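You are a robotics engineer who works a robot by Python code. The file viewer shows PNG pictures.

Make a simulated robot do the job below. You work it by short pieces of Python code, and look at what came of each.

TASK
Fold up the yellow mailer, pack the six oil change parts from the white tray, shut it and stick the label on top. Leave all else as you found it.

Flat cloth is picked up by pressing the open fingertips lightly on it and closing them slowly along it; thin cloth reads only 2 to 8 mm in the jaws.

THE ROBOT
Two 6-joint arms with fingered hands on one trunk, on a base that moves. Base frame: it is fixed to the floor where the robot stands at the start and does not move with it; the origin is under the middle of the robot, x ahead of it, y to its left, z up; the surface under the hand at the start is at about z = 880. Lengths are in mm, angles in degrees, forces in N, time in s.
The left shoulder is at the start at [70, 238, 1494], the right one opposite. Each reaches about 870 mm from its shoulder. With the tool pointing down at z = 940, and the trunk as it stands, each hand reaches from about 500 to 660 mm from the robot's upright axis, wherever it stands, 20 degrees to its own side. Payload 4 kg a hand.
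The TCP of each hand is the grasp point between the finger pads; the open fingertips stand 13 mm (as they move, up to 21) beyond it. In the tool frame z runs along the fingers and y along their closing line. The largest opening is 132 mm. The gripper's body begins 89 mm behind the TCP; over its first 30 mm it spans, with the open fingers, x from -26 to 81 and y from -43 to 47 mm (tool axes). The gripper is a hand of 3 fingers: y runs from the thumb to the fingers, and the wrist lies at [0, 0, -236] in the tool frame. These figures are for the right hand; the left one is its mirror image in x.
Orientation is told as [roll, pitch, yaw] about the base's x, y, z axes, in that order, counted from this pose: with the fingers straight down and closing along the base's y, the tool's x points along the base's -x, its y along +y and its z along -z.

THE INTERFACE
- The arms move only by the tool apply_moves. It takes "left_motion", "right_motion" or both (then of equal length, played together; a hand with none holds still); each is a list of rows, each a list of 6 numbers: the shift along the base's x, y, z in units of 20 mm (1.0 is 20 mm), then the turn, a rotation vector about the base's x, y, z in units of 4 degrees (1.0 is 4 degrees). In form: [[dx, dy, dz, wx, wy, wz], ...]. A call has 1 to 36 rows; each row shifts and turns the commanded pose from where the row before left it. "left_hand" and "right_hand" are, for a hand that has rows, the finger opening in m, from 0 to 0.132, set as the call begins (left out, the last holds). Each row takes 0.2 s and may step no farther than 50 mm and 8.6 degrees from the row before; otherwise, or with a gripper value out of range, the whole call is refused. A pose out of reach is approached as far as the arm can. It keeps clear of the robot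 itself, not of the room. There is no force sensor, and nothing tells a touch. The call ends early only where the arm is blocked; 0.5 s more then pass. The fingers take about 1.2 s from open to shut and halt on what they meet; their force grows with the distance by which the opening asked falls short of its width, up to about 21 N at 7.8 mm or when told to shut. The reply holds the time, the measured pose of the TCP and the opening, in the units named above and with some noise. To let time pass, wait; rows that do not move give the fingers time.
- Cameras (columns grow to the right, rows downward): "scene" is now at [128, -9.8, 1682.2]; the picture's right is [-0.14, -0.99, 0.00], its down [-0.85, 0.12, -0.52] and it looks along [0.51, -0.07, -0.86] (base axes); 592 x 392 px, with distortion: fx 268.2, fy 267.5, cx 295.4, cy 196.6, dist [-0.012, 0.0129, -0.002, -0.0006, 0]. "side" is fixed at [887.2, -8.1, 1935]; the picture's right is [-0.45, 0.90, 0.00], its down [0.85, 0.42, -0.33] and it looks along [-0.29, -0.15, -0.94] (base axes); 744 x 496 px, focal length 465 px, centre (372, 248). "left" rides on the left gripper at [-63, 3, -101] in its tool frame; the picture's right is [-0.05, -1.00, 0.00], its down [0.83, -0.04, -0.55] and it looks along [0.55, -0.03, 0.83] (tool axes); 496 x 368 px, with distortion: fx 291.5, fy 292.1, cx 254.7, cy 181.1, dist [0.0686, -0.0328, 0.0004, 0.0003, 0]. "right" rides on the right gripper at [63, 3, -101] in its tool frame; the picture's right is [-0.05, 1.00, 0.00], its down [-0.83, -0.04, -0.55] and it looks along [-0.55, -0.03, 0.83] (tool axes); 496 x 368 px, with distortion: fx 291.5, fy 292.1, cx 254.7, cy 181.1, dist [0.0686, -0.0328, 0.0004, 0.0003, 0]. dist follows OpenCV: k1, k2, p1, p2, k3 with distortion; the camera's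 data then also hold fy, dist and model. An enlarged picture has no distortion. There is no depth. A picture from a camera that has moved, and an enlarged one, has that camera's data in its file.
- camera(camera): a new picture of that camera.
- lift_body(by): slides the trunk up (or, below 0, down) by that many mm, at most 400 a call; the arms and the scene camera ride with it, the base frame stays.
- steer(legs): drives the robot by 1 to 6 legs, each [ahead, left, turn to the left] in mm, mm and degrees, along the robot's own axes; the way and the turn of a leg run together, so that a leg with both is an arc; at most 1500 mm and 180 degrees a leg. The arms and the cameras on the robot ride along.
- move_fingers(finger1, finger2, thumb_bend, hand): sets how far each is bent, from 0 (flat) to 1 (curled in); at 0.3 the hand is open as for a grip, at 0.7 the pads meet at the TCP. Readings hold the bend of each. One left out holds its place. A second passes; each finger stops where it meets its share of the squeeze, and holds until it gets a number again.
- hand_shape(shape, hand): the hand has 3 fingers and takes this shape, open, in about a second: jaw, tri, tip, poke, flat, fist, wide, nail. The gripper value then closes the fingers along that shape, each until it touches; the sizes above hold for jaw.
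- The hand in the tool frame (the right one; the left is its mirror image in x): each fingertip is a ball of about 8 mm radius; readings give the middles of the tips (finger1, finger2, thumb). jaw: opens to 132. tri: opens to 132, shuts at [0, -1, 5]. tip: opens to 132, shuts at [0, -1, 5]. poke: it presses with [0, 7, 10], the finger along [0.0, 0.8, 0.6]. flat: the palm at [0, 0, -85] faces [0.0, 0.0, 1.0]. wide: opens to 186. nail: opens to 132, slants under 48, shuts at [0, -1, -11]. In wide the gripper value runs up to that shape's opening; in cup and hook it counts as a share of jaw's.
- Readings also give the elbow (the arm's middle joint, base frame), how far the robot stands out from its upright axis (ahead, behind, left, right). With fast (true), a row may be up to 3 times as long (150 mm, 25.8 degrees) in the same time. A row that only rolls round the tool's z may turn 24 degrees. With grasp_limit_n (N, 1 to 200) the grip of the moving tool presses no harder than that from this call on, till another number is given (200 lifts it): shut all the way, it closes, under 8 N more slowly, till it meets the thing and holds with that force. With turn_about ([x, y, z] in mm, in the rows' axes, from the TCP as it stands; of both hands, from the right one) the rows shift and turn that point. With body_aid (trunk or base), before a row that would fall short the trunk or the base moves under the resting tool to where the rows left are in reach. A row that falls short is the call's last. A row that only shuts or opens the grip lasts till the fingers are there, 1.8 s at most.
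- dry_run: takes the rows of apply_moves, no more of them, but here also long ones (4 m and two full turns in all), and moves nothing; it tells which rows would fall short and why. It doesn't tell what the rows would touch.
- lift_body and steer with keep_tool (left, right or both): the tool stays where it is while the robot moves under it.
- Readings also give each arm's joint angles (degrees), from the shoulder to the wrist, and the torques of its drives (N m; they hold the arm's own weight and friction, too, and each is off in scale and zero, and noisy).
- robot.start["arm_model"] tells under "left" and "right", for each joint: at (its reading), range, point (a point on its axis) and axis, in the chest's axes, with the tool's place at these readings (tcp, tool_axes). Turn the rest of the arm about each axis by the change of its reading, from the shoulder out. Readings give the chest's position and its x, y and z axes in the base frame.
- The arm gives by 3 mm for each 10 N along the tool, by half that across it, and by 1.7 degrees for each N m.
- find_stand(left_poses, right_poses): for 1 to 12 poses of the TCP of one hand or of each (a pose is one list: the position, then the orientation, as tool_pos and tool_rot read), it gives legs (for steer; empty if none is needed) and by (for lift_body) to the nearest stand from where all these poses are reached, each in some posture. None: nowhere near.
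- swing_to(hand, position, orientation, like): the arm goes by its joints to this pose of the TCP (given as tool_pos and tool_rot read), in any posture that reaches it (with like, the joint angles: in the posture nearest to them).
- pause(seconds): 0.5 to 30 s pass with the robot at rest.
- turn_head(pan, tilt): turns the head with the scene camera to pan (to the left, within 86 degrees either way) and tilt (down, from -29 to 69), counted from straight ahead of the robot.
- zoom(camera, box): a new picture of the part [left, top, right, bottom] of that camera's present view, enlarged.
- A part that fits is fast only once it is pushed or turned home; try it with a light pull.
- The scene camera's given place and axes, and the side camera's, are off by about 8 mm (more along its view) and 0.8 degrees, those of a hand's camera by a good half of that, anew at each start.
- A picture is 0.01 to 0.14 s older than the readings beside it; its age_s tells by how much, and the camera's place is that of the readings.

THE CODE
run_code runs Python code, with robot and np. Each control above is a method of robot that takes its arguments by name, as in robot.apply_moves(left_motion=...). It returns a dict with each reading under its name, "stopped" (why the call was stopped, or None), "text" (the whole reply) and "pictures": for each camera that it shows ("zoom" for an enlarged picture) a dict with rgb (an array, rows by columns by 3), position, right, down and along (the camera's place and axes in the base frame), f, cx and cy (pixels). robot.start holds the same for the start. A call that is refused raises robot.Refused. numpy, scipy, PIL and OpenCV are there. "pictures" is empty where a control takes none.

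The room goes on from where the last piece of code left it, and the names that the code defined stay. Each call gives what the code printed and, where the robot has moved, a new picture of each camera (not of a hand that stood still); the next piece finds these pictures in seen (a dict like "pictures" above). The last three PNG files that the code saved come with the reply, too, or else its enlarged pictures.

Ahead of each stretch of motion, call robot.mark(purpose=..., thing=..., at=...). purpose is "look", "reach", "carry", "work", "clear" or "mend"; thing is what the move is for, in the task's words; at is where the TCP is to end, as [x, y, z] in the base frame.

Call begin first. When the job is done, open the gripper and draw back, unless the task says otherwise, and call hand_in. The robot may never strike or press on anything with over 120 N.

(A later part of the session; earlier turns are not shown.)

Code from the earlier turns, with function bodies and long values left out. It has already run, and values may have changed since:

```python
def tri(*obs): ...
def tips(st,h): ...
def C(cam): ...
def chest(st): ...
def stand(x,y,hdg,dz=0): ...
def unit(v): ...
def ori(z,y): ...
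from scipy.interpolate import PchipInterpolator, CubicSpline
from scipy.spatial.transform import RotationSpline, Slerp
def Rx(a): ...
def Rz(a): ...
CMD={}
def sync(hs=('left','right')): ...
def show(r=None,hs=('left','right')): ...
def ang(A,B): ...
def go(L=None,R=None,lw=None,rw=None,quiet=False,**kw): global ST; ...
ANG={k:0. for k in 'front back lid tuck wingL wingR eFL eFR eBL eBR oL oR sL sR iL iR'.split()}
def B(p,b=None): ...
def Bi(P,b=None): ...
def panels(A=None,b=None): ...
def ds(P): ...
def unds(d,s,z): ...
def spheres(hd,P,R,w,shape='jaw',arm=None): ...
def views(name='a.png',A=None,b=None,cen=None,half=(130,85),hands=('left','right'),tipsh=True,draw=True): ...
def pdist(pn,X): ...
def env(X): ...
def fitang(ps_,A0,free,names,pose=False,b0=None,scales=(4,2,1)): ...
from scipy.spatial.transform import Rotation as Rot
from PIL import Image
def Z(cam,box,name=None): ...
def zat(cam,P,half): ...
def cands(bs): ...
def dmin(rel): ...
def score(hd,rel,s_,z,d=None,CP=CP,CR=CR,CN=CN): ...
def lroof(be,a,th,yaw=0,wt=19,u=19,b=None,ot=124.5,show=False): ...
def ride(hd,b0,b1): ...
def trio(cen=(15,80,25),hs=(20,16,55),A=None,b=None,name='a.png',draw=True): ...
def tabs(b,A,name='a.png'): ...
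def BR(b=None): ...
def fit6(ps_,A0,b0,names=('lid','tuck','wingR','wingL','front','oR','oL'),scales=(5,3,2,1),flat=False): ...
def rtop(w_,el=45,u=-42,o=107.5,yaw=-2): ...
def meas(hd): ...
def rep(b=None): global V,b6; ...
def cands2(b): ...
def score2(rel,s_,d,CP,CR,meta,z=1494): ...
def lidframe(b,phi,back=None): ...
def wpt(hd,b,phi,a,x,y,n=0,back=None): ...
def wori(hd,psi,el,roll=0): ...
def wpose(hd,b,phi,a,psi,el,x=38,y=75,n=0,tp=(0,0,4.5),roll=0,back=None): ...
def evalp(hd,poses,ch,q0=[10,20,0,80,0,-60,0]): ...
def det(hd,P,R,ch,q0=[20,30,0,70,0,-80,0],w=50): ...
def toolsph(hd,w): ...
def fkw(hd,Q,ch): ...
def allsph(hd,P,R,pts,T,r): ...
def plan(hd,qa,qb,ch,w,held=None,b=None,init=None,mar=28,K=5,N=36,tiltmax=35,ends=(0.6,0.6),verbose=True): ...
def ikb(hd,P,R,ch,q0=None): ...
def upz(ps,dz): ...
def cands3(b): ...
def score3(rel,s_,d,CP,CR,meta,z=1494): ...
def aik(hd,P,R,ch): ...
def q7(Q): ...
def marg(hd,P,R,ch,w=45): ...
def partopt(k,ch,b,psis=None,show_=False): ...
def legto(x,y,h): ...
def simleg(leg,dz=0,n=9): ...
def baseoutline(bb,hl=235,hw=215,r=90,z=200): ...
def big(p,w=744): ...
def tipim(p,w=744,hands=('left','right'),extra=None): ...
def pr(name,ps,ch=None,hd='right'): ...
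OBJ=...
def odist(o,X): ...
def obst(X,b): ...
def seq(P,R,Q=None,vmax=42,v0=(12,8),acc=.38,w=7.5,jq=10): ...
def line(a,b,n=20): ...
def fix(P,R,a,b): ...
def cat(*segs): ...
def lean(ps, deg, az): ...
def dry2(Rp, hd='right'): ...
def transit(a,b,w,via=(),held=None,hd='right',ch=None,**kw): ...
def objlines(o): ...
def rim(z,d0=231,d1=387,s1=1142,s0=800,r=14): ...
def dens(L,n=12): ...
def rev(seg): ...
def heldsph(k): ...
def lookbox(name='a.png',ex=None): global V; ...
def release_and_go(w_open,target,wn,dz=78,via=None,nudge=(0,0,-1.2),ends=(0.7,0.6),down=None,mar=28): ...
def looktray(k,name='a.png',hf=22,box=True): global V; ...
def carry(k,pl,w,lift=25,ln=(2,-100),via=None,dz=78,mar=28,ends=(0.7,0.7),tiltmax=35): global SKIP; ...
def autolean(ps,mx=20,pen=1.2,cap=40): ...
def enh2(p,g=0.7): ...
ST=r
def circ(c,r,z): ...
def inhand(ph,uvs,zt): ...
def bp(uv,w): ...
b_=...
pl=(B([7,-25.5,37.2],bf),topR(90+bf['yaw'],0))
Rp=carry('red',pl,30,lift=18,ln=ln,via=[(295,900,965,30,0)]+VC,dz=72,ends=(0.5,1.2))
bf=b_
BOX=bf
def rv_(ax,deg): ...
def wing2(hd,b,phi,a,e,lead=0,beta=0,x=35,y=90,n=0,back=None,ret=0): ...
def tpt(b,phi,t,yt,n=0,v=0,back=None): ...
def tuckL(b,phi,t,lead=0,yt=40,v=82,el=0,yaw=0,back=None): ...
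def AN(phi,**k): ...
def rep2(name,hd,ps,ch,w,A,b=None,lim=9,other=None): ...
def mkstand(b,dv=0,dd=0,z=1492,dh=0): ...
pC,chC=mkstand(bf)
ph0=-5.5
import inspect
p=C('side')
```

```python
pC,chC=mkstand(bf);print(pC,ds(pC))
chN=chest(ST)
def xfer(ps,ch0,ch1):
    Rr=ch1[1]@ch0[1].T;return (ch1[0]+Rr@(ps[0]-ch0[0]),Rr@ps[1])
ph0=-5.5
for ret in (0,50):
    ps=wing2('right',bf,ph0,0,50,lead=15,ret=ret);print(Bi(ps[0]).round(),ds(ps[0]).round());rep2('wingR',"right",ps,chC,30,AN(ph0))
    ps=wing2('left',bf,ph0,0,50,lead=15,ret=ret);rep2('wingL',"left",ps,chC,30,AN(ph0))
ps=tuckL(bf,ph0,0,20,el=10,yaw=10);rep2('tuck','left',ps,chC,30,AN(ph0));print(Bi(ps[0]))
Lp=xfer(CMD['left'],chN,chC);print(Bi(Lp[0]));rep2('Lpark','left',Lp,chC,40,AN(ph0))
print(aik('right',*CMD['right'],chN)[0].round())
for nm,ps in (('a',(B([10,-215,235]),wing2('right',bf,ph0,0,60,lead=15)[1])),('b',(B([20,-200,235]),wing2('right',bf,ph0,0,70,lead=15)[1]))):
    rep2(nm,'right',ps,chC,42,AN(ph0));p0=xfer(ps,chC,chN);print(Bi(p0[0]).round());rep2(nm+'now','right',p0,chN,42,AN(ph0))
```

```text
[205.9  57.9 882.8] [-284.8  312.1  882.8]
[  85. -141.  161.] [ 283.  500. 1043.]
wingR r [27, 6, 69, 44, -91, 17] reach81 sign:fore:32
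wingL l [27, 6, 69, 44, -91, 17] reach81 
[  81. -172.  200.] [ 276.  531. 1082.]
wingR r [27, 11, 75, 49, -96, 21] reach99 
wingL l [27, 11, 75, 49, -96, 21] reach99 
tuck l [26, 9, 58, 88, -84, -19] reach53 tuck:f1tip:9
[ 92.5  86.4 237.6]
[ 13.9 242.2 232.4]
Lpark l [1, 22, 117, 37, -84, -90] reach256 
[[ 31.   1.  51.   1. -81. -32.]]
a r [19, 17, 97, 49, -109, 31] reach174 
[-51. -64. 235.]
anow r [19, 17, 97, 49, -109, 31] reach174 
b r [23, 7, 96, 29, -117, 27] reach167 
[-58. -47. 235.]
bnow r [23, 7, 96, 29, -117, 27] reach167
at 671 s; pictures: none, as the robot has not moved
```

```python
import copy
def simlegs(legs,qR=None,qL=None,n=7,wR=42):
    global ST
    S0=ST;S=dict(ST)
    if qR is not None:S['right_joint angles']=list(q7(qR));S['right_width']=wR
    if qL is not None:S['left_joint angles']=list(q7(qL))
    try:
        for lg in legs:
            ST=S
            if isinstance(lg,dict): lg=legto(*lg['to'])
            print('leg',np.round(lg,1));simleg(lg,n=n);b=S['robot x, y, heading'];th=lg[2]
            p=np.array([b[0],b[1],0])+Rz(b[2]+th/2)@[lg[0],lg[1],0]*np.sinc(np.radians(th/2)/np.pi);S=dict(S);S['robot x, y, heading']=[p[0],p[1],b[2]+th]
    finally: ST=S0
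psk=(B([20,-215,235]),wing2('right',bf,ph0,0,48,lead=15)[1]);rep2('k','right',psk,chC,42,AN(ph0))
qk=aik('right',*psk,chC)[0][0];p0=xfer(psk,chC,chN);print(Bi(p0[0]))
simlegs([{'to':(pC[0],pC[1],-20.6)}],qk,n=11)
m=unds(-330,500,0)
simlegs([{'to':(m[0],m[1],8)},{'to':(pC[0],pC[1],-20.6)}],qk)
```

```text
k r [17, 23, 93, 64, -98, 28] reach157 sign:th:27
[-45.4 -55.1 234.9]
leg [193.2 346.6 -58.6]
[-315.  691.] 54 edge gap 38 [[(208, 'cab'), (297, 'table')], [(41, 'sign'), (57, 'lid')]]
[-330.  654.] 48 edge gap 50 [[(190, 'cab'), (274, 'table')], [(44, 'lid'), (51, 'sign')]]
[-341.  616.] 42 edge gap 59 [[(176, 'cab'), (254, 'table')], [(32, 'lid'), (59, 'sign')]]
[-347.  577.] 36 edge gap 67 [[(166, 'cab'), (236, 'table')], [(22, 'lid'), (69, 'sign')]]
[-350.  537.] 30 edge gap 72 [[(160, 'cab'), (223, 'table')], [(24, 'lid'), (75, 'sign')]]
[-349.  497.] 25 edge gap 75 [[(157, 'cab'), (220, 'table')], [(29, 'lid'), (74, 'sign')]]
[-344.  458.] 19 edge gap 77 [[(166, 'cab'), (218, 'body')], [(38, 'lid'), (61, 'sign')]]
[-335.  419.] 13 edge gap 76 [[(188, 'cab'), (202, 'body')], [(43, 'lid'), (49, 'sign')]]
[-322.  382.] 7 edge gap 73 [[(173, 'lid'), (178, 'cab')], [(39, 'sign'), (47, 'lid')]]
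[-305.  346.] 1 edge gap 68 [[(133, 'lid'), (172, 'cab')], [(32, 'sign'), (58, 'lid')]]
[-285.  312.] -5 edge gap 40 [[(94, 'lid'), (169, 'cab')], [(27, 'sign'), (69, 'lid')]]
leg [109.1 159.6 -30. ]
[-315.  691.] 54 edge gap 38 [[(208, 'cab'), (297, 'table')], [(41, 'sign'), (57, 'lid')]]
[-324.  660.] 49 edge gap 45 [[(192, 'cab'), (276, 'table')], [(42, 'lid'), (49, 'sign')]]
[-331.  628.] 44 edge gap 50 [[(180, 'cab'), (256, 'table')], [(29, 'lid'), (53, 'sign')]]
[-335.  596.] 39 edge gap 54 [[(171, 'cab'), (240, 'table')], [(16, 'lid'), (59, 'sign')]]
[-336.  564.] 34 edge gap 56 [[(165, 'cab'), (226, 'table')], [(10, 'lid'), (66, 'sign')]]
[-334.  532.] 29 edge gap 57 [[(162, 'cab'), (220, 'table')], [(13, 'lid'), (71, 'sign')]]
[-330.  500.] 24 edge gap 57 [[(164, 'cab'), (220, 'table')], [(19, 'lid'), (75, 'sign')]]
leg [ 76.7 179.6 -28.6]
[-330.  500.] 24 edge gap 57 [[(164, 'cab'), (220, 'table')], [(19, 'lid'), (75, 'sign')]]
[-329.  467.] 19 edge gap 61 [[(173, 'cab'), (209, 'body')], [(32, 'lid'), (66, 'sign')]]
[-325.  435.] 14 edge gap 64 [[(189, 'cab'), (199, 'body')], [(35, 'lid'), (55, 'sign')]]
[-319.  403.] 10 edge gap 65 [[(182, 'lid'), (184, 'cab')], [(39, 'lid'), (45, 'sign')]]
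[-310.  372.] 5 edge gap 65 [[(152, 'lid'), (176, 'cab')], [(37, 'sign'), (49, 'lid')]]
[-299.  341.] 0 edge gap 64 [[(122, 'lid'), (171, 'cab')], [(31, 'sign'), (59, 'lid')]]
[-285.  312.] -5 edge gap 40 [[(94, 'lid'), (169, 'cab')], [(27, 'sign'), (69, 'lid')]]
at 671 s; pictures: none, as the robot has not moved
```

```python
for uvw,e in (((10,-205,270),46),((0,-200,255),46),((15,-205,285),44)):
    psk=(B(uvw),wing2('right',bf,ph0,0,e,lead=15)[1]);rep2('k','right',psk,chC,42,AN(ph0))
    qk=aik('right',*psk,chC)[0][0];p0=xfer(psk,chC,chN);print(Bi(p0[0]))
    simlegs([{'to':(pC[0],pC[1],-20.6)}],qk,n=6)
```

```text
k r [16, 25, 99, 68, -99, 34] reach180 
[-59.1 -58.4 270. ]
leg [193.2 346.6 -58.6]
[-315.  691.] 54 edge gap 38 [[(208, 'cab'), (297, 'table')], [(45, 'sign'), (78, 'lid')]]
[-341.  616.] 42 edge gap 59 [[(176, 'cab'), (254, 'table')], [(55, 'lid'), (69, 'sign')]]
[-350.  537.] 30 edge gap 72 [[(160, 'cab'), (223, 'table')], [(45, 'lid'), (91, 'sign')]]
[-344.  458.] 19 edge gap 77 [[(166, 'cab'), (218, 'body')], [(53, 'lid'), (79, 'sign')]]
[-322.  382.] 7 edge gap 73 [[(173, 'lid'), (178, 'cab')], [(65, 'sign'), (71, 'lid')]]
[-285.  312.] -5 edge gap 40 [[(94, 'lid'), (169, 'cab')], [(60, 'sign'), (94, 'lid')]]
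k r [13, 24, 100, 67, -97, 33] reach184 
[-68.6 -64.4 255. ]
leg [193.2 346.6 -58.6]
[-315.  691.] 54 edge gap 38 [[(208, 'cab'), (297, 'table')], [(44, 'sign'), (83, 'lid')]]
[-341.  616.] 42 edge gap 59 [[(176, 'cab'), (254, 'table')], [(59, 'lid'), (67, 'sign')]]
[-350.  537.] 30 edge gap 72 [[(160, 'cab'), (223, 'table')], [(48, 'lid'), (86, 'sign')]]
[-344.  458.] 19 edge gap 77 [[(166, 'cab'), (218, 'body')], [(57, 'lid'), (62, 'sign')]]
[-322.  382.] 7 edge gap 73 [[(173, 'lid'), (178, 'cab')], [(48, 'sign'), (73, 'lid')]]
[-285.  312.] -5 edge gap 40 [[(94, 'lid'), (169, 'cab')], [(44, 'sign'), (87, 'lid')]]
k r [17, 26, 99, 71, -98, 35] reach179 
[-56.5 -54.1 285. ]
leg [193.2 346.6 -58.6]
[-315.  691.] 54 edge gap 38 [[(208, 'cab'), (297, 'table')], [(43, 'sign'), (81, 'lid')]]
[-341.  616.] 42 edge gap 59 [[(176, 'cab'), (254, 'table')], [(59, 'lid'), (70, 'sign')]]
[-350.  537.] 30 edge gap 72 [[(160, 'cab'), (223, 'table')], [(49, 'lid'), (91, 'sign')]]
[-344.  458.] 19 edge gap 77 [[(166, 'cab'), (218, 'body')], [(57, 'lid'), (90, 'sign')]]
[-322.  382.] 7 edge gap 73 [[(173, 'lid'), (178, 'cab')], [(71, 'lid'), (77, 'sign')]]
[-285.  312.] -5 edge gap 40 [[(94, 'lid'), (169, 'cab')], [(68, 'sign'), (102, 'lid')]]
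at 671 s; pictures: none, as the robot has not moved
```

```python
psk=(B((10,-205,270)),wing2('right',bf,ph0,0,46,lead=15)[1]);pk0=xfer(psk,chC,chN)
a=upz(CMD['right'],-0.5);a1=upz(a,85)
t=np.linspace(0,1,30)
Pk=np.array([a[0],a[0]+[0,0,45],a1[0],(a1[0]+pk0[0])/2+[0,0,10],pk0[0]]);s=np.r_[0,np.cumsum(np.linalg.norm(np.diff(Pk,axis=0),axis=1))]
ss=np.linspace(0,s[-1],40);P=PchipInterpolator(s,Pk)(ss);f=np.clip((ss-75)/(s[-1]-75),0,1);f=f*f*(3-2*f)*.5+f*.5
R=Slerp([0,1],Rot.from_matrix([a[1],pk0[1]]))(f).as_matrix();Q,re=aik('right',P,R,chN)
rowsR=seq(P,R,Q,v0=(10,14));print(len(rowsR),ang(a[1],pk0[1]))
for i,ps in enumerate(rowsR): rep2(str(Bi(ps[0]).round()),'right',ps,chN,43,AN(ph0),lim=30)
dry2(rowsR)
```

```text
13 63.81986297227582
[  7. -25.  49.] r [30, 1, 54, 1, -84, -32] reach45 sR:th:26 iR:th:26 table:f1tip:39
[  7. -25.  65.] r [29, 1, 58, 1, -87, -32] reach54 
[  7. -25.  90.] r [29, 1, 63, 1, -92, -32] reach66 
[  7. -25. 123.] r [29, 2, 69, 3, -98, -30] reach80 
[  3. -27. 145.] r [29, 4, 72, 10, -103, -24] reach89 
[ -4. -31. 163.] r [29, 6, 75, 18, -106, -18] reach98 
[-12. -34. 178.] r [28, 9, 78, 25, -108, -10] reach107 
[-20. -38. 193.] r [27, 11, 81, 33, -108, -3] reach117 
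[-27. -42. 207.] r [25, 14, 84, 41, -108, 5] reach126 
[-34. -45. 222.] r [23, 17, 87, 49, -107, 13] reach137 
[-42. -50. 238.] r [21, 20, 91, 57, -104, 21] reach150 
[-51. -54. 256.] r [18, 23, 95, 64, -101, 29] reach166 
[-59. -58. 270.] r [16, 25, 99, 68, -99, 34] reach180 
every row is in reach
right fingertips at the last pose, as now bent (base frame): [[608.0, -131.0, 1155.0], [614.0, -148.0, 1139.0], [573.0, -156.0, 1152.0]]
at 671 s; pictures: scene, side
```

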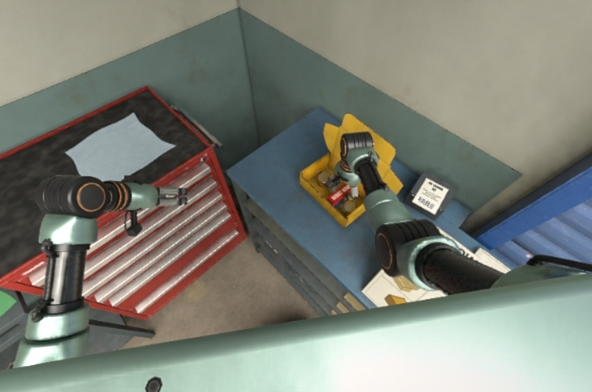

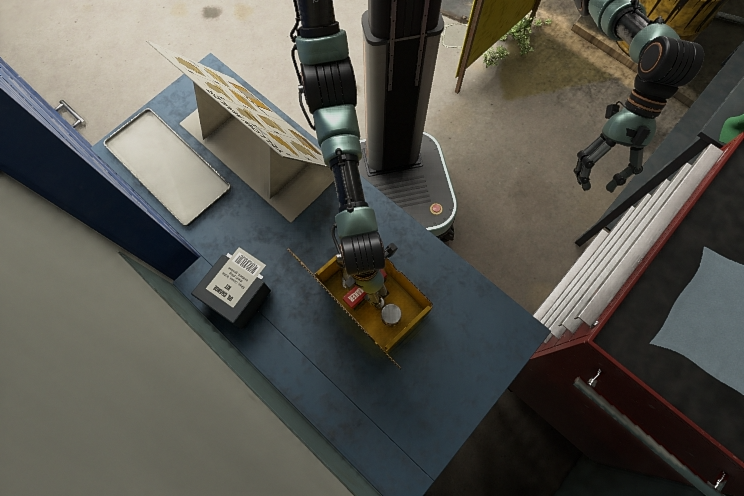

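```python
robot.mark(purpose='clear',thing='red gasket maker box',at=pk0[0].round().tolist())
go(R=[a,a]+rowsR,rw=42)
V=views('a.png',ANG,BOX,hands=('right',),half=(70,45),cen=B([0,0,40]),tipsh=False)
```

```text
t 676.3 stopped None base [73.3, -297.9, 38.0] chest z 1493.2
right [ 592.3 -149.3 1155.4] err [-1.7  1.2  2.6] [-0.2 -0.1 -0.1] w 41.9 q [ 15.3  25.2 100.8  68.7 -99.   35.1] 
    tq [12.45, 5.78, 6.35, 0.59, 0.36, -0.06] tips [[12.1, 29.0, 4.7], [-13.1, 29.0, 5.4], [0.1, -29.7, 3.7]]
at 676 s; pictures: scene, right, side, a.png
```

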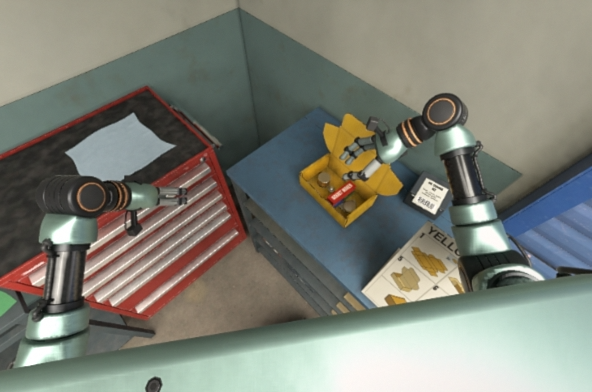

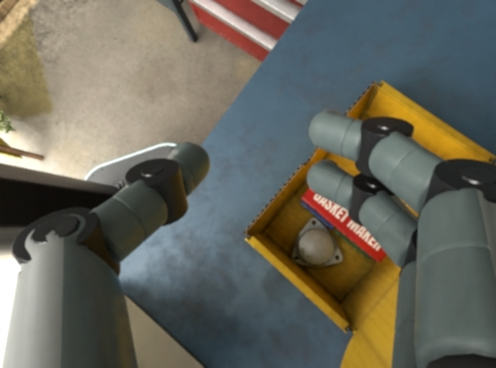

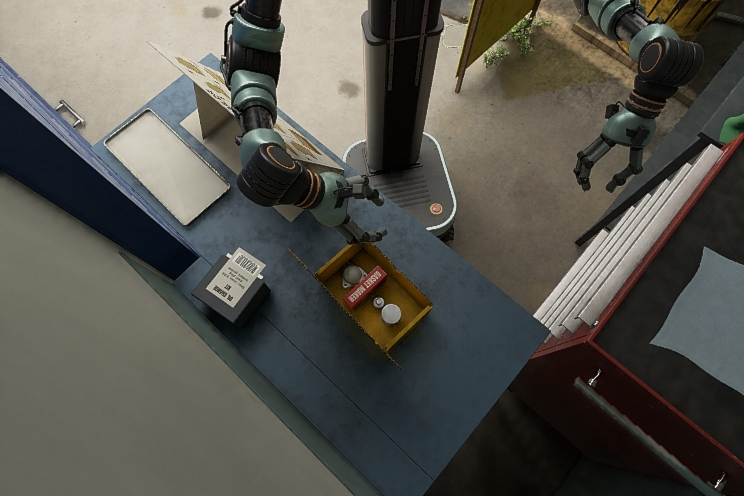

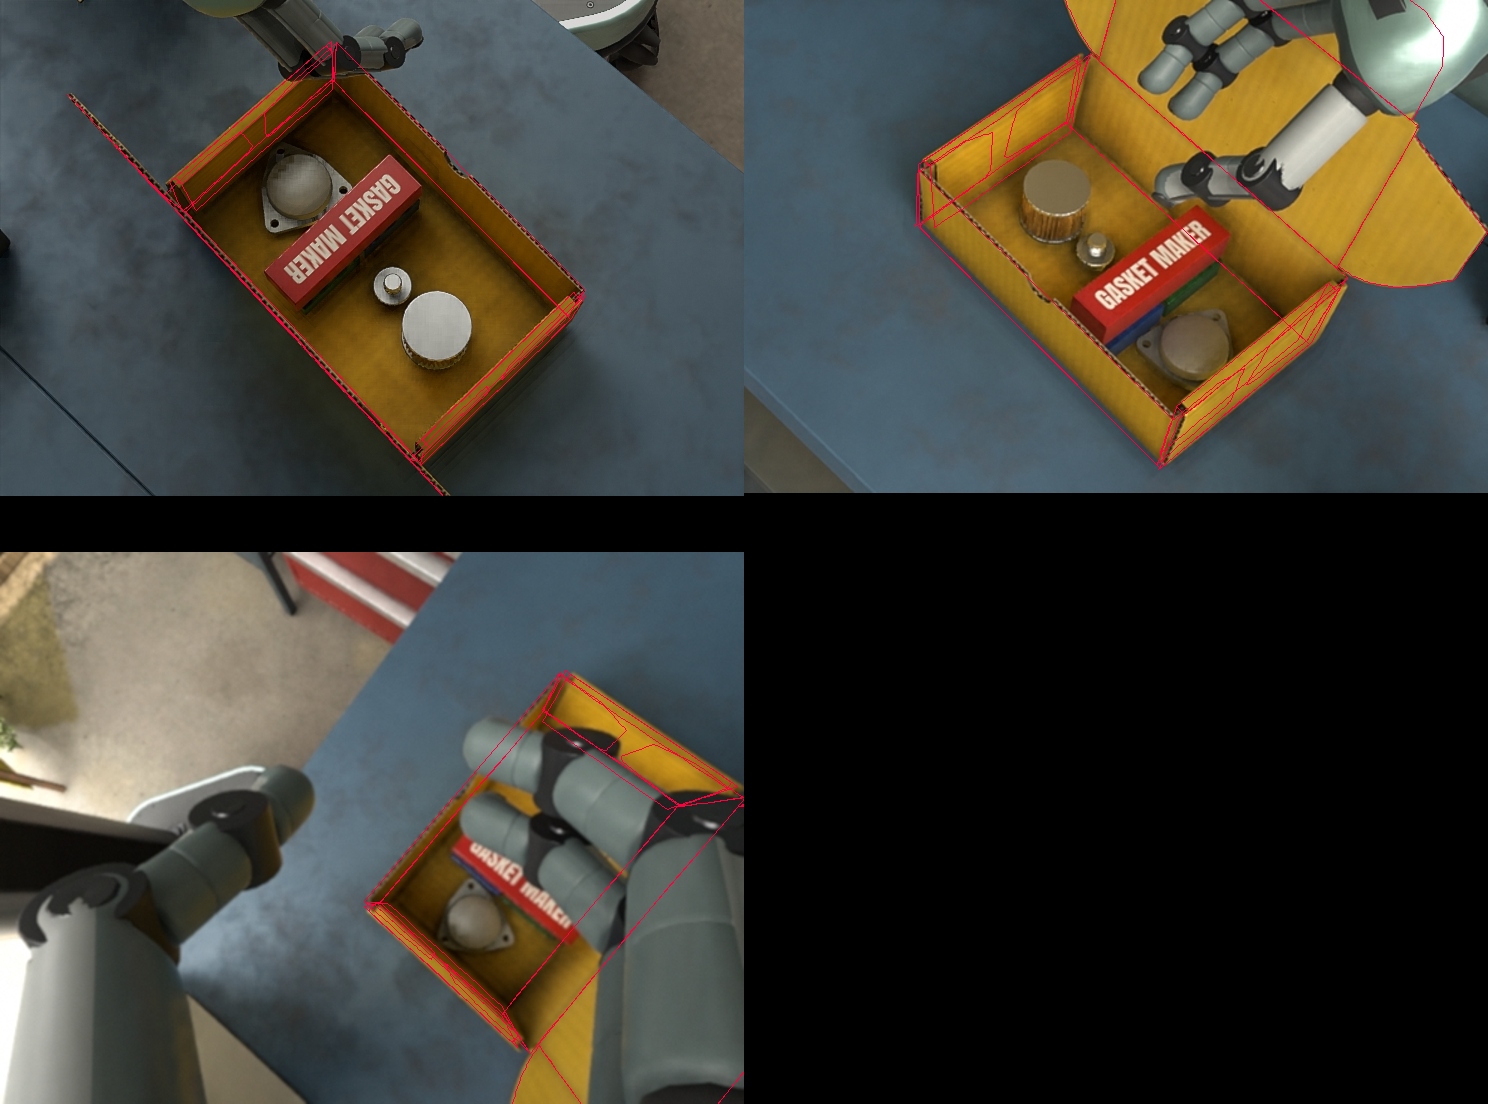

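```python
Pl=unds(400,615,950)
LS=zat('side',Pl,42);LC1=zat('scene',Pl,33)
Image.fromarray(LS['rgb']).save('a.png');Image.fromarray(LC1['rgb']).save('b.png');print(LS['rgb'].shape,LC1['rgb'].shape)
z=Z('scene',[360,215,500,310]);Image.fromarray(z['rgb']).save('c.png')
```

```text
(496, 744, 3) (393, 592, 3)
at 676 s; pictures: a.png, b.png, c.png
```

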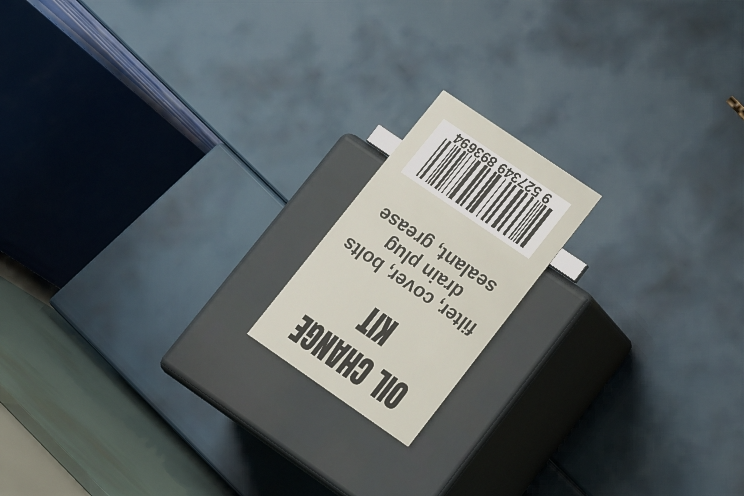

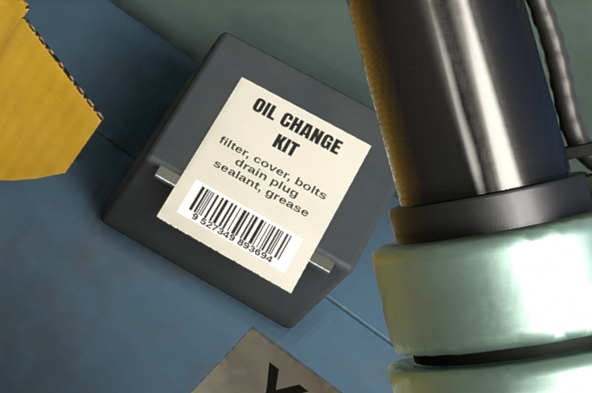

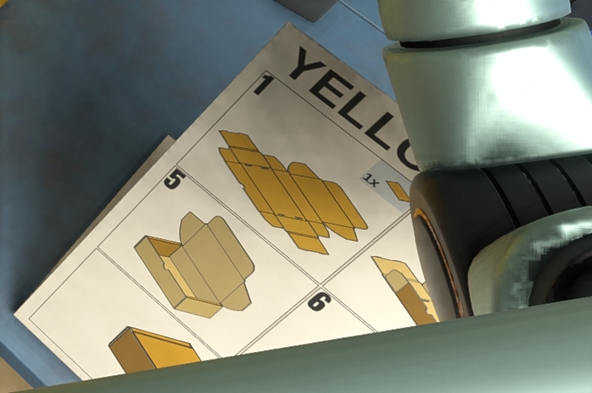

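```python
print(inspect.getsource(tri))
cs={'FL':((602,196),(156,217)),'FR':((444,89),(293,293)),'BR':((247,333),(371,145)),'BL':((409,446),(241,77)),
    'barL':((587,266),(154,178)),'barR':((379,124),(330,274))}
LAB={}
for k,(a_,b_) in cs.items():
    r=tri([(LS,a_),(LC1,b_)]) if len(inspect.signature(tri).parameters)==1 else tri(LS,a_,LC1,b_)
    print(k,r)
```

```text
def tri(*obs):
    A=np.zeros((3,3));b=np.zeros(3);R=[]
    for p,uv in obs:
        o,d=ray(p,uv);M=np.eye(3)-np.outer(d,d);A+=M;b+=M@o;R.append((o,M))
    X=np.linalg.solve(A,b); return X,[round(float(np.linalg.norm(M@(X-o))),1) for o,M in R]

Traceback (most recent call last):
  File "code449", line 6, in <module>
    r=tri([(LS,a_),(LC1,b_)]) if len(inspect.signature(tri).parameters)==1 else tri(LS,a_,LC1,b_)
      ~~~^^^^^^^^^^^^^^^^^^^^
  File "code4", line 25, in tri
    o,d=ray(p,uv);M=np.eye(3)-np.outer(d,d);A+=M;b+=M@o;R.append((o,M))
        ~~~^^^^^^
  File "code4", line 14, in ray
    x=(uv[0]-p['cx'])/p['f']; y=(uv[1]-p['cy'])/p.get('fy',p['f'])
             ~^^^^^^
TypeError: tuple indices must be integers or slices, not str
at 676 s; pictures: none, as the robot has not moved
```

```python
for k,(a_,b_) in cs.items():
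    X,e=tri((LS,a_),(LC1,b_));LAB[k]=X;print(k,X.round(1),ds(X).round(1),e)
print([np.linalg.norm(LAB[a_]-LAB[b_]).round(1) for a_,b_ in (('FL','FR'),('BL','BR'),('FL','BL'),('FR','BR'))])
d_=(LAB['BL']+LAB['BR']-LAB['FL']-LAB['FR'])/2;print(np.degrees(np.arctan2(d_[1],d_[0])),d_)
```

```text
FL [ 726.4 -354.9  954.7] [328.9 566.4 954.7] [0.5, 0.5]
FR [ 716.3 -430.5  956. ] [339.8 641.9 956. ] [1.1, 1.1]
BR [ 829.6 -444.8  956.8] [452.7 624.7 956.8] [0.4, 0.4]
BL [ 839.4 -369.4  956. ] [441.5 549.5 956. ] [0.5, 0.5]
barL [ 752.  -347.   952.1] [351.3 551.9 952.1] [0.4, 0.4]
barR [ 738.7 -445.5  954.4] [365.6 650.2 954.4] [0.7, 0.7]
[np.float64(76.3), np.float64(76.0), np.float64(113.9), np.float64(114.2)]
-7.291455489096225 [113.1 -14.5   1. ]
at 676 s; pictures: none, as the robot has not moved
```

```python
lg=legto(pC[0],pC[1],-20.6);print(lg)
robot.mark(purpose='reach',thing='lid of the yellow mailer',at=psk[0].round().tolist())
b0_=list(ST['robot x, y, heading'])
ST=robot.steer(legs=[lg]);print(ST['stopped']);sync();show(ST);print(ds(np.r_[ST['robot x, y, heading'][:2],0]))
V=views('a.png',ANG,BOX,hands=('left','right'),half=(85,85),cen=B([40,0,110]),tipsh=False)
```

```text
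[193.2160860577689, 346.5669657716366, -58.6]
None
t 679.6 stopped None base [204.8, 59.7, -22.7] chest z 1493.3
left [ 763.4   84.9 1114.2] err [0. 0. 0.] [0. 0. 0.] w 40.1 q [  0.3  22.  118.1  36.6 -84.3 -89.6] 
    tq [7.55, 4.04, 5.49, 0.06, 0.49, 0.07] tips [[-11.2, 28.2, 4.2], [12.2, 28.5, 4.3], [0.5, -28.8, 3.9]]
right [ 587.4 -321.3 1154.5] err [0. 0. 0.] [0. 0. 0.] w 41.9 q [ 15.3  25.3 100.7  68.7 -99.   34.9] 
    tq [13.8, 4.87, 5.57, 0.44, 0.23, -0.08] tips [[12.1, 29.0, 4.7], [-13.1, 29.0, 5.4], [0.1, -29.7, 3.7]]
[-286.4  310.6    0. ]
at 680 s; pictures: scene, right, left, side, a.png
```

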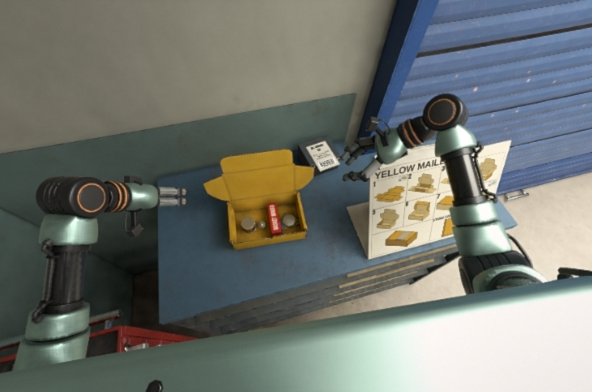

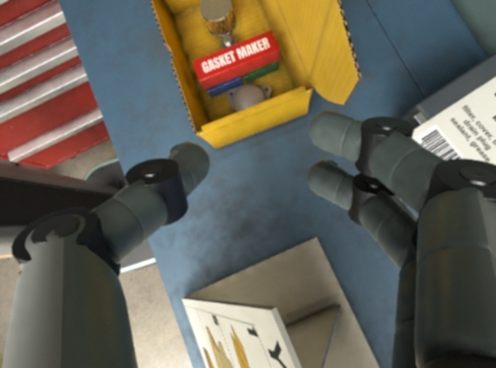

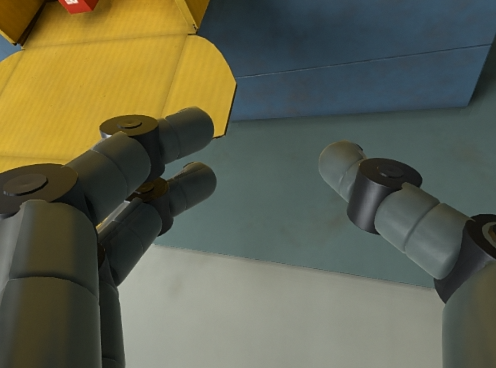

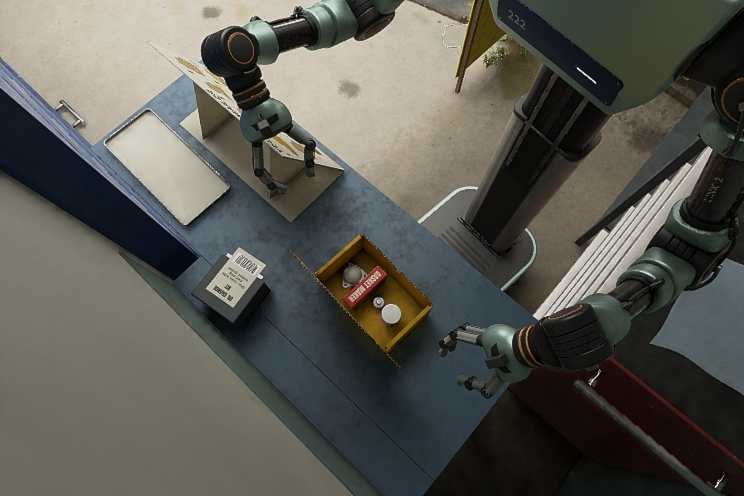

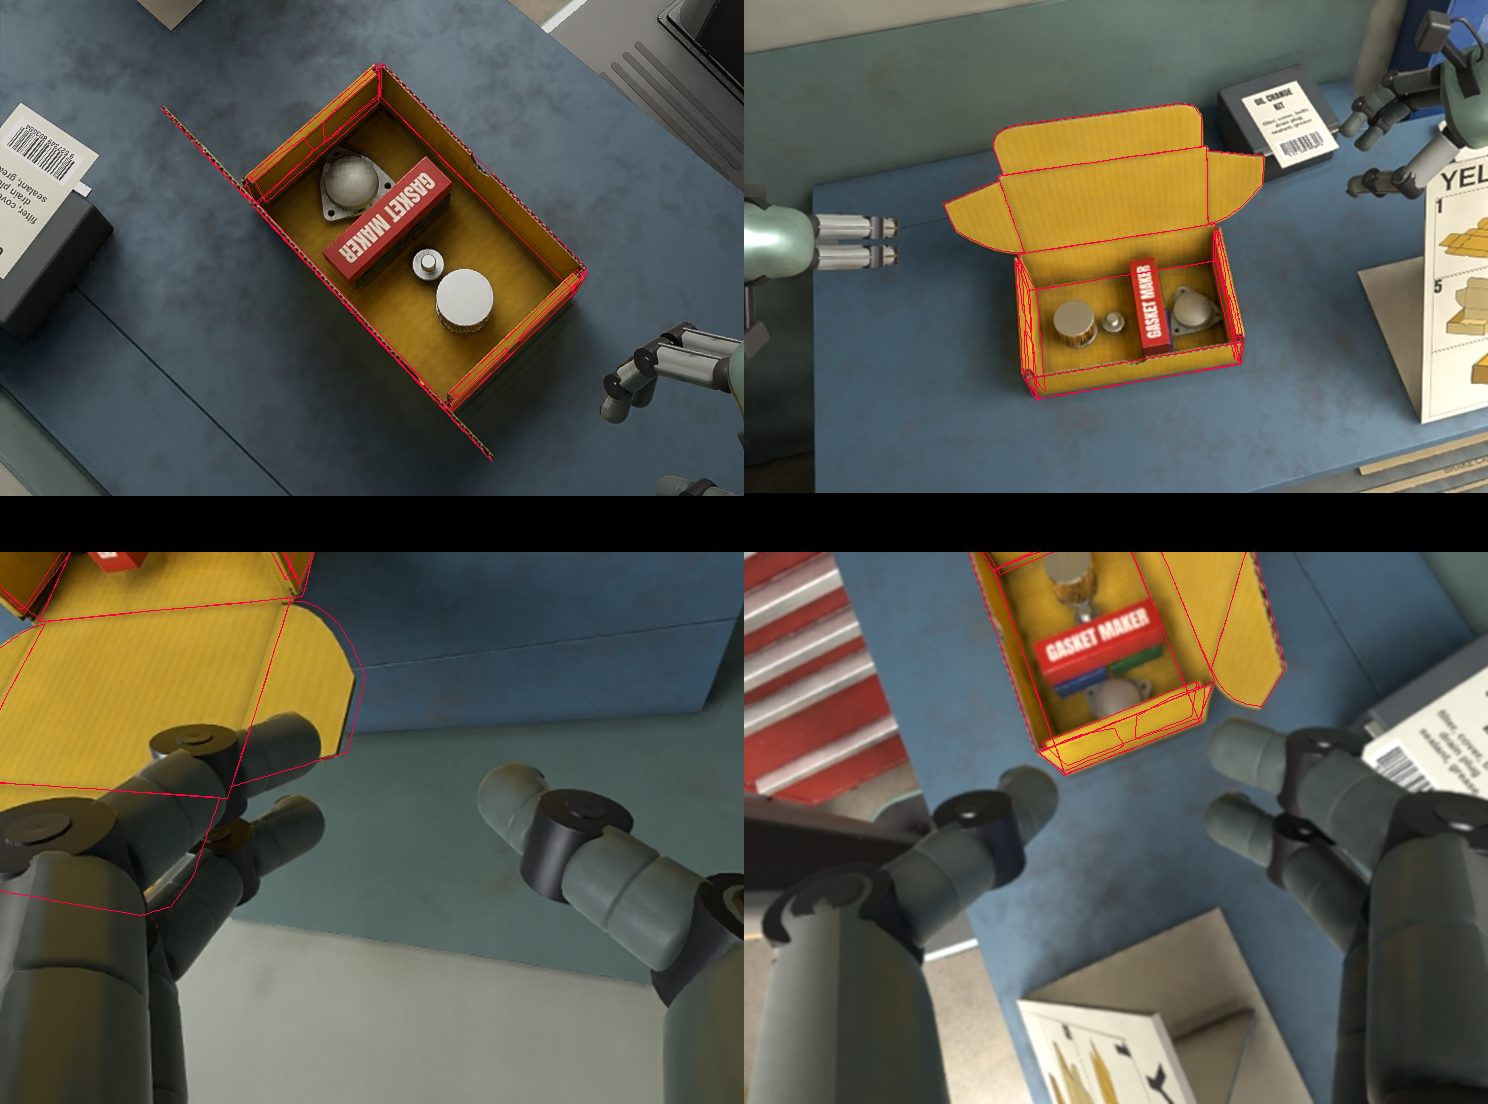

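```python
z=Z('scene',[360,155,520,262]);Image.fromarray(z['rgb']).resize((1184,790),Image.BICUBIC).save('c.png')
chC=chest(ST)
A_,b_=fitang([V['side'],V['scene']],ANG,['lid','back','tuck','wingL','wingR'],['base','front','back','lid','tuck','wingL','wingR','oL','oR'],pose=True,b0=bf)
print({k:round(float(v),1) for k,v in A_.items()},b_)
print(CMD['left'][1],Bi(CMD['left'][0]),Bi(CMD['right'][0]))
for t,ld in ((0,20),(25,10),(50,0),(90,-10),(125,-20)):
    rep2('tuck%d'%t,'left',tuckL(bf,ph0,t,ld,el=10,yaw=10),chC,3,AN(ph0,tuck=t))
for a_,ld,be,ph,e in ((0,15,0,ph0,50),(10,15,0,ph0,50),(35,0,0,ph0,50),(65,0,10,ph0,50),(100,0,36,ph0,50),(98,0,34,22,55),(96,0,32,50,60)):
    for hd in('left','right'):rep2('w%d,%d'%(a_,ph),hd,wing2(hd,bf,ph,a_,e,ld,be),chC,3,AN(ph,tuck=60,wingL=a_,wingR=a_))
```

```text
{'lid': -1.9, 'back': 84.6, 'tuck': 2.7, 'wingL': 1.7, 'wingR': -0.8} [ 669.8 -117.3  -20.8] inliers 0.76
{'front': 87.0, 'back': 84.6, 'lid': -1.9, 'tuck': 2.7, 'wingL': 1.7, 'wingR': -0.8, 'eFL': 90.0, 'eFR': 90.0, 'eBL': 90.0, 'eBR': 90.0, 'oL': 90.0, 'oR': 90.0, 'sL': 76.0, 'sR': 85.0, 'iL': 100.0, 'iR': 95.0} {'c': array([ 669.8, -117.3,  882.8]), 'yaw': np.float64(-20.809340894017183)}
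[[ 0.7 -0.6  0.3]
 [-0.5 -0.8 -0.5]
 [ 0.5  0.2 -0.8]] [ 16.5 221.6 231.4] [  -5.2 -220.6  271.7]
tuck0 l [25, 11, 59, 91, -83, -19] reach56 tuck:f1tip:-4
tuck25 l [21, 12, 64, 91, -82, -33] reach68 tuck:f1tip:-1
tuck50 l [18, 12, 67, 92, -82, -48] reach74 tuck:f2tip:0
tuck90 l [17, 11, 64, 92, -81, -82] reach68 tuck:f2tip:-2
tuck125 l [19, 11, 56, 92, -82, -113] reach49 tuck:f2tip:-4
w0,-5 l [26, 9, 70, 47, -90, 18] reach84 wingL:f2tip:-2
w0,-5 r [30, 3, 64, 42, -90, 15] reach69 wingR:f2tip:-2 sign:fore:34
w10,-5 l [20, 8, 80, 44, -86, 29] reach114 wingL:f2tip:-2
w10,-5 r [23, 3, 75, 39, -87, 26] reach98 wingR:f2tip:-2 sign:fore:33
w35,-5 l [13, 6, 90, 38, -83, 41] reach148 wingL:f1tip:1
w35,-5 r [16, 0, 86, 33, -85, 36] reach133 wingR:f2tip:0 sign:neck:32
w65,-5 l [5, 0, 100, 24, -78, 66] reach186 wingL:thtip:0
w65,-5 r [8, -6, 97, 21, -79, 61] reach171 wingR:thtip:0
w100,-5 l [-1, -2, 102, 30, -65, 86] reach194 wingL:thtip:-2
w100,-5 r [2, -7, 99, 27, -67, 81] reach180 wingR:thtip:-2
w98,22 l [-17, -2, 102, 50, -36, 52] reach192 wingL:thtip:-2
w98,22 r [-14, -6, 99, 49, -40, 47] reach182 wingR:thtip:-2
w96,50 l [-18, -2, 80, 124, -33, -34] reach113 tuck:th:7 wingL:thtip:-1 oL:f2:7 sL:f2tip:5 iL:f2tip:5
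w96,50 r [-15, -4, 78, 116, -36, -30] reach107 tuck:th:7 wingR:thtip:-1 oR:f2:7 sR:f2tip:6 iR:f2tip:6
at 680 s; pictures: c.png
```

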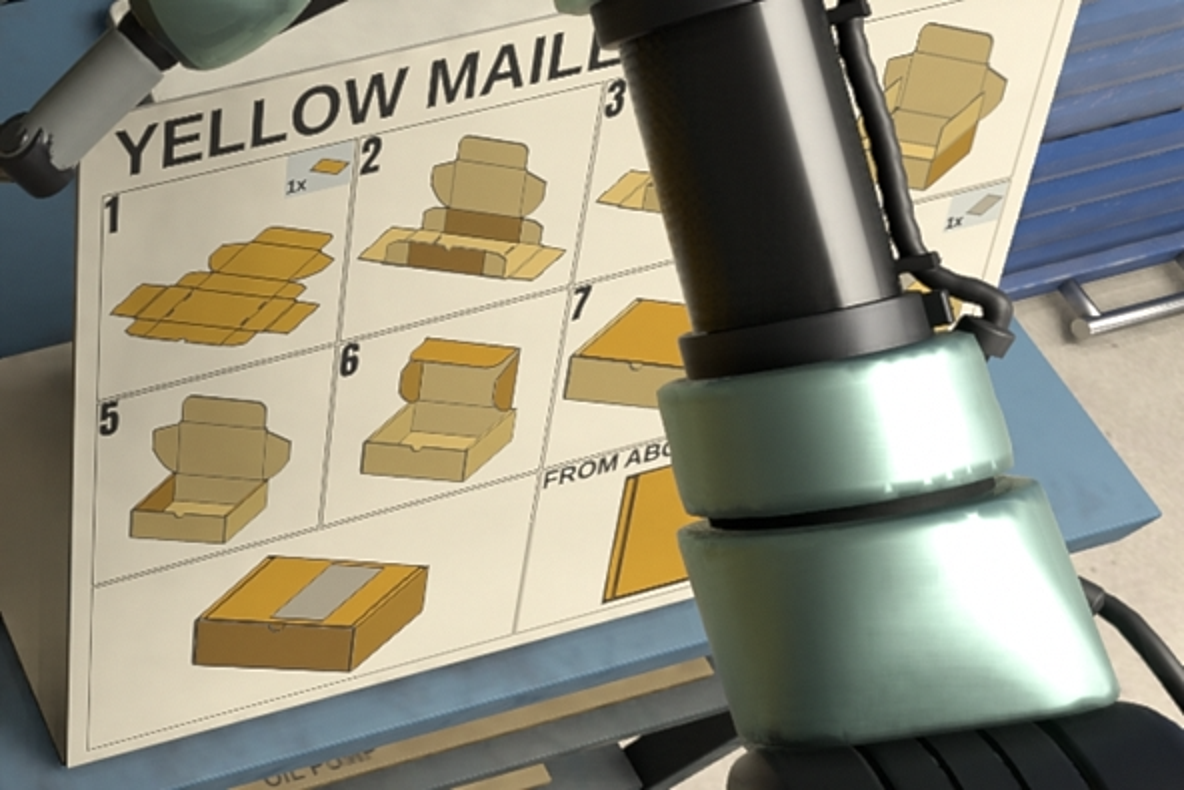

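```python
ANG.update(back=84.6,lid=-1.9,tuck=2.0,wingL=1.0,wingR=0.0);bf=dict(c=np.array([669.8,-117.2,882.8]),yaw=-20.75);BOX=B0=bf;ph0=-7.3
def back_(ps,d): return (ps[0]-d*ps[1][:,2],ps[1])
def curve(keys,n=40,rw=None):
    Pk=np.array([k[0] for k in keys]);s=np.r_[0,np.cumsum(np.maximum(np.linalg.norm(np.diff(Pk,axis=0),axis=1),1e-3))];ss=np.linspace(0,s[-1],n)
    return PchipInterpolator(s,Pk)(ss),Slerp(s,Rot.from_matrix([k[1] for k in keys]))(np.minimum(ss,s[-1])).as_matrix()
def same(La,Ra):
    n=max(len(La),len(Ra))
    return La,Ra
gT=tuckL(bf,ph0,2,0,yt=38,v=80,el=10,yaw=10);gW=wing2('right',bf,ph0,0,50,lead=0)
preT=(gT[0]+BR(bf)@[0,52,6],gT[1]);preW=back_(gW,50)
PL,RL=curve([CMD['left'],(B([75,175,243]),Slerp([0,1],Rot.from_matrix([CMD['left'][1],preT[1]]))(.75).as_matrix()),preT]);rl=seq(PL,RL,aik('left',PL,RL,chC)[0])
PR_,RR_=curve([CMD['right'],(B([58,-195,232]),Slerp([0,1],Rot.from_matrix([CMD['right'][1],preW[1]]))(.7).as_matrix()),preW]);rr=seq(PR_,RR_,aik('right',PR_,RR_,chC)[0])
print(len(rl),len(rr),ang(CMD['left'][1],preT[1]))
for ps in rl: rep2(str(Bi(ps[0]).round()),'left',ps,chC,36,ANG,lim=30)
for ps in rr: rep2(str(Bi(ps[0]).round()),'right',ps,chC,36,ANG,lim=30)
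rep2('gT','left',gT,chC,32,ANG,lim=20);rep2('gW','right',gW,chC,32,ANG,lim=20)
```

```text
20 7 143.3543934698228
[ 21. 220. 233.] l [4, 21, 114, 39, -88, -85] reach243 
[ 26. 218. 234.] l [8, 21, 111, 42, -91, -80] reach228 
[ 31. 215. 235.] l [11, 21, 107, 45, -94, -75] reach212 
[ 36. 212. 236.] l [13, 21, 103, 48, -96, -70] reach196 
[ 40. 210. 237.] l [16, 21, 99, 51, -97, -66] reach180 
[ 45. 207. 238.] l [18, 21, 95, 54, -98, -61] reach164 
[ 49. 204. 239.] l [21, 21, 90, 57, -99, -57] reach148 
[ 53. 201. 240.] l [23, 21, 86, 60, -100, -52] reach134 
[ 57. 197. 241.] l [24, 21, 82, 63, -100, -48] reach119 
[ 60. 194. 242.] l [26, 20, 78, 66, -100, -44] reach106 
[ 64. 191. 242.] l [27, 20, 74, 69, -100, -40] reach95 
[ 67. 187. 242.] l [28, 20, 70, 72, -99, -36] reach84 
[ 70. 183. 243.] l [29, 20, 67, 75, -98, -32] reach75 
[ 73. 179. 243.] l [29, 20, 64, 78, -97, -28] reach67 
[ 75. 175. 243.] l [29, 20, 61, 81, -96, -24] reach61 
[ 79. 168. 243.] l [29, 19, 59, 84, -95, -19] reach56 
[ 82. 160. 243.] l [29, 19, 57, 87, -93, -15] reach52 
[ 86. 152. 243.] l [29, 18, 56, 90, -91, -11] reach49 
[ 90. 144. 242.] l [28, 17, 55, 93, -89, -6] reach48 
[ 93. 136. 242.] l [26, 16, 56, 95, -86, -1] reach48 tuck:thtip:30
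[   8. -215.  265.] r [19, 22, 95, 65, -101, 31] reach166 
[  25. -209.  255.] r [23, 18, 88, 61, -104, 25] reach140 
[  45. -200.  242.] r [29, 14, 78, 56, -106, 18] reach107 
[  63. -193.  228.] r [34, 11, 68, 52, -106, 11] reach79 
[  77. -184.  215.] r [38, 9, 60, 48, -104, 6] reach58 
[  85. -178.  205.] r [41, 8, 53, 46, -102, 3] reach44 wingR:f2tip:29
[  90. -173.  199.] r [43, 7, 49, 45, -101, 1] reach34 wingR:f2tip:27
gT l [25, 11, 58, 90, -83, 0] reach54 tuck:f2tip:14
gW r [42, 3, 44, 42, -95, -1] reach27 wingR:f2tip:15
at 680 s; pictures: none, as the robot has not moved
```

```python
gW=wing2('right',bf,ph0,0,50,lead=8);preW=back_(gW,48)
PR_,RR_=curve([CMD['right'],(B([55,-195,232]),Slerp([0,1],Rot.from_matrix([CMD['right'][1],preW[1]]))(.7).as_matrix()),preW]);rr=seq(PR_,RR_,aik('right',PR_,RR_,chC)[0],vmax=12,v0=(6,5))
rl=seq(PL,RL,aik('left',PL,RL,chC)[0],w=8.2)
robot.mark(purpose='reach',thing='tuck flap and right wing of the mailer lid',at=preT[0].round().tolist())
go(L=rl,R=rr,lw=36,rw=36)
V=views('a.png',ANG,BOX,half=(85,85),cen=B([60,0,170]))
```

```text
t 684.1 stopped None base [204.9, 59.8, -22.7] chest z 1493.3
left [ 805.1  -21.  1121.7] err [ 0.2  1.6 -2.7] [ 0.3  0.1 -0. ] w 37.0 q [ 24.9  16.6  58.1  95.3 -85.7   0.1] 
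    tq [11.48, 3.71, 5.78, 0.83, 0.08, 0.09] tips [[-11.8, 25.5, 5.1], [11.3, 25.7, 5.3], [-0.8, -26.5, 3.7]]
right [ 691.4 -308.7 1081.2] err [ 2.5 -0.9  0.6] [0.1 0.3 0.5] w 35.3 q [  35.6    7.4   62.1   46.1 -100.4   11.4] 
    tq [18.95, 1.08, 7.04, 0.5, -0.01, -0.03] tips [[12.7, 25.6, 4.8], [-12.5, 25.7, 5.3], [0.9, -27.1, 3.5]]
at 684 s; pictures: scene, right, left, side, a.png
```

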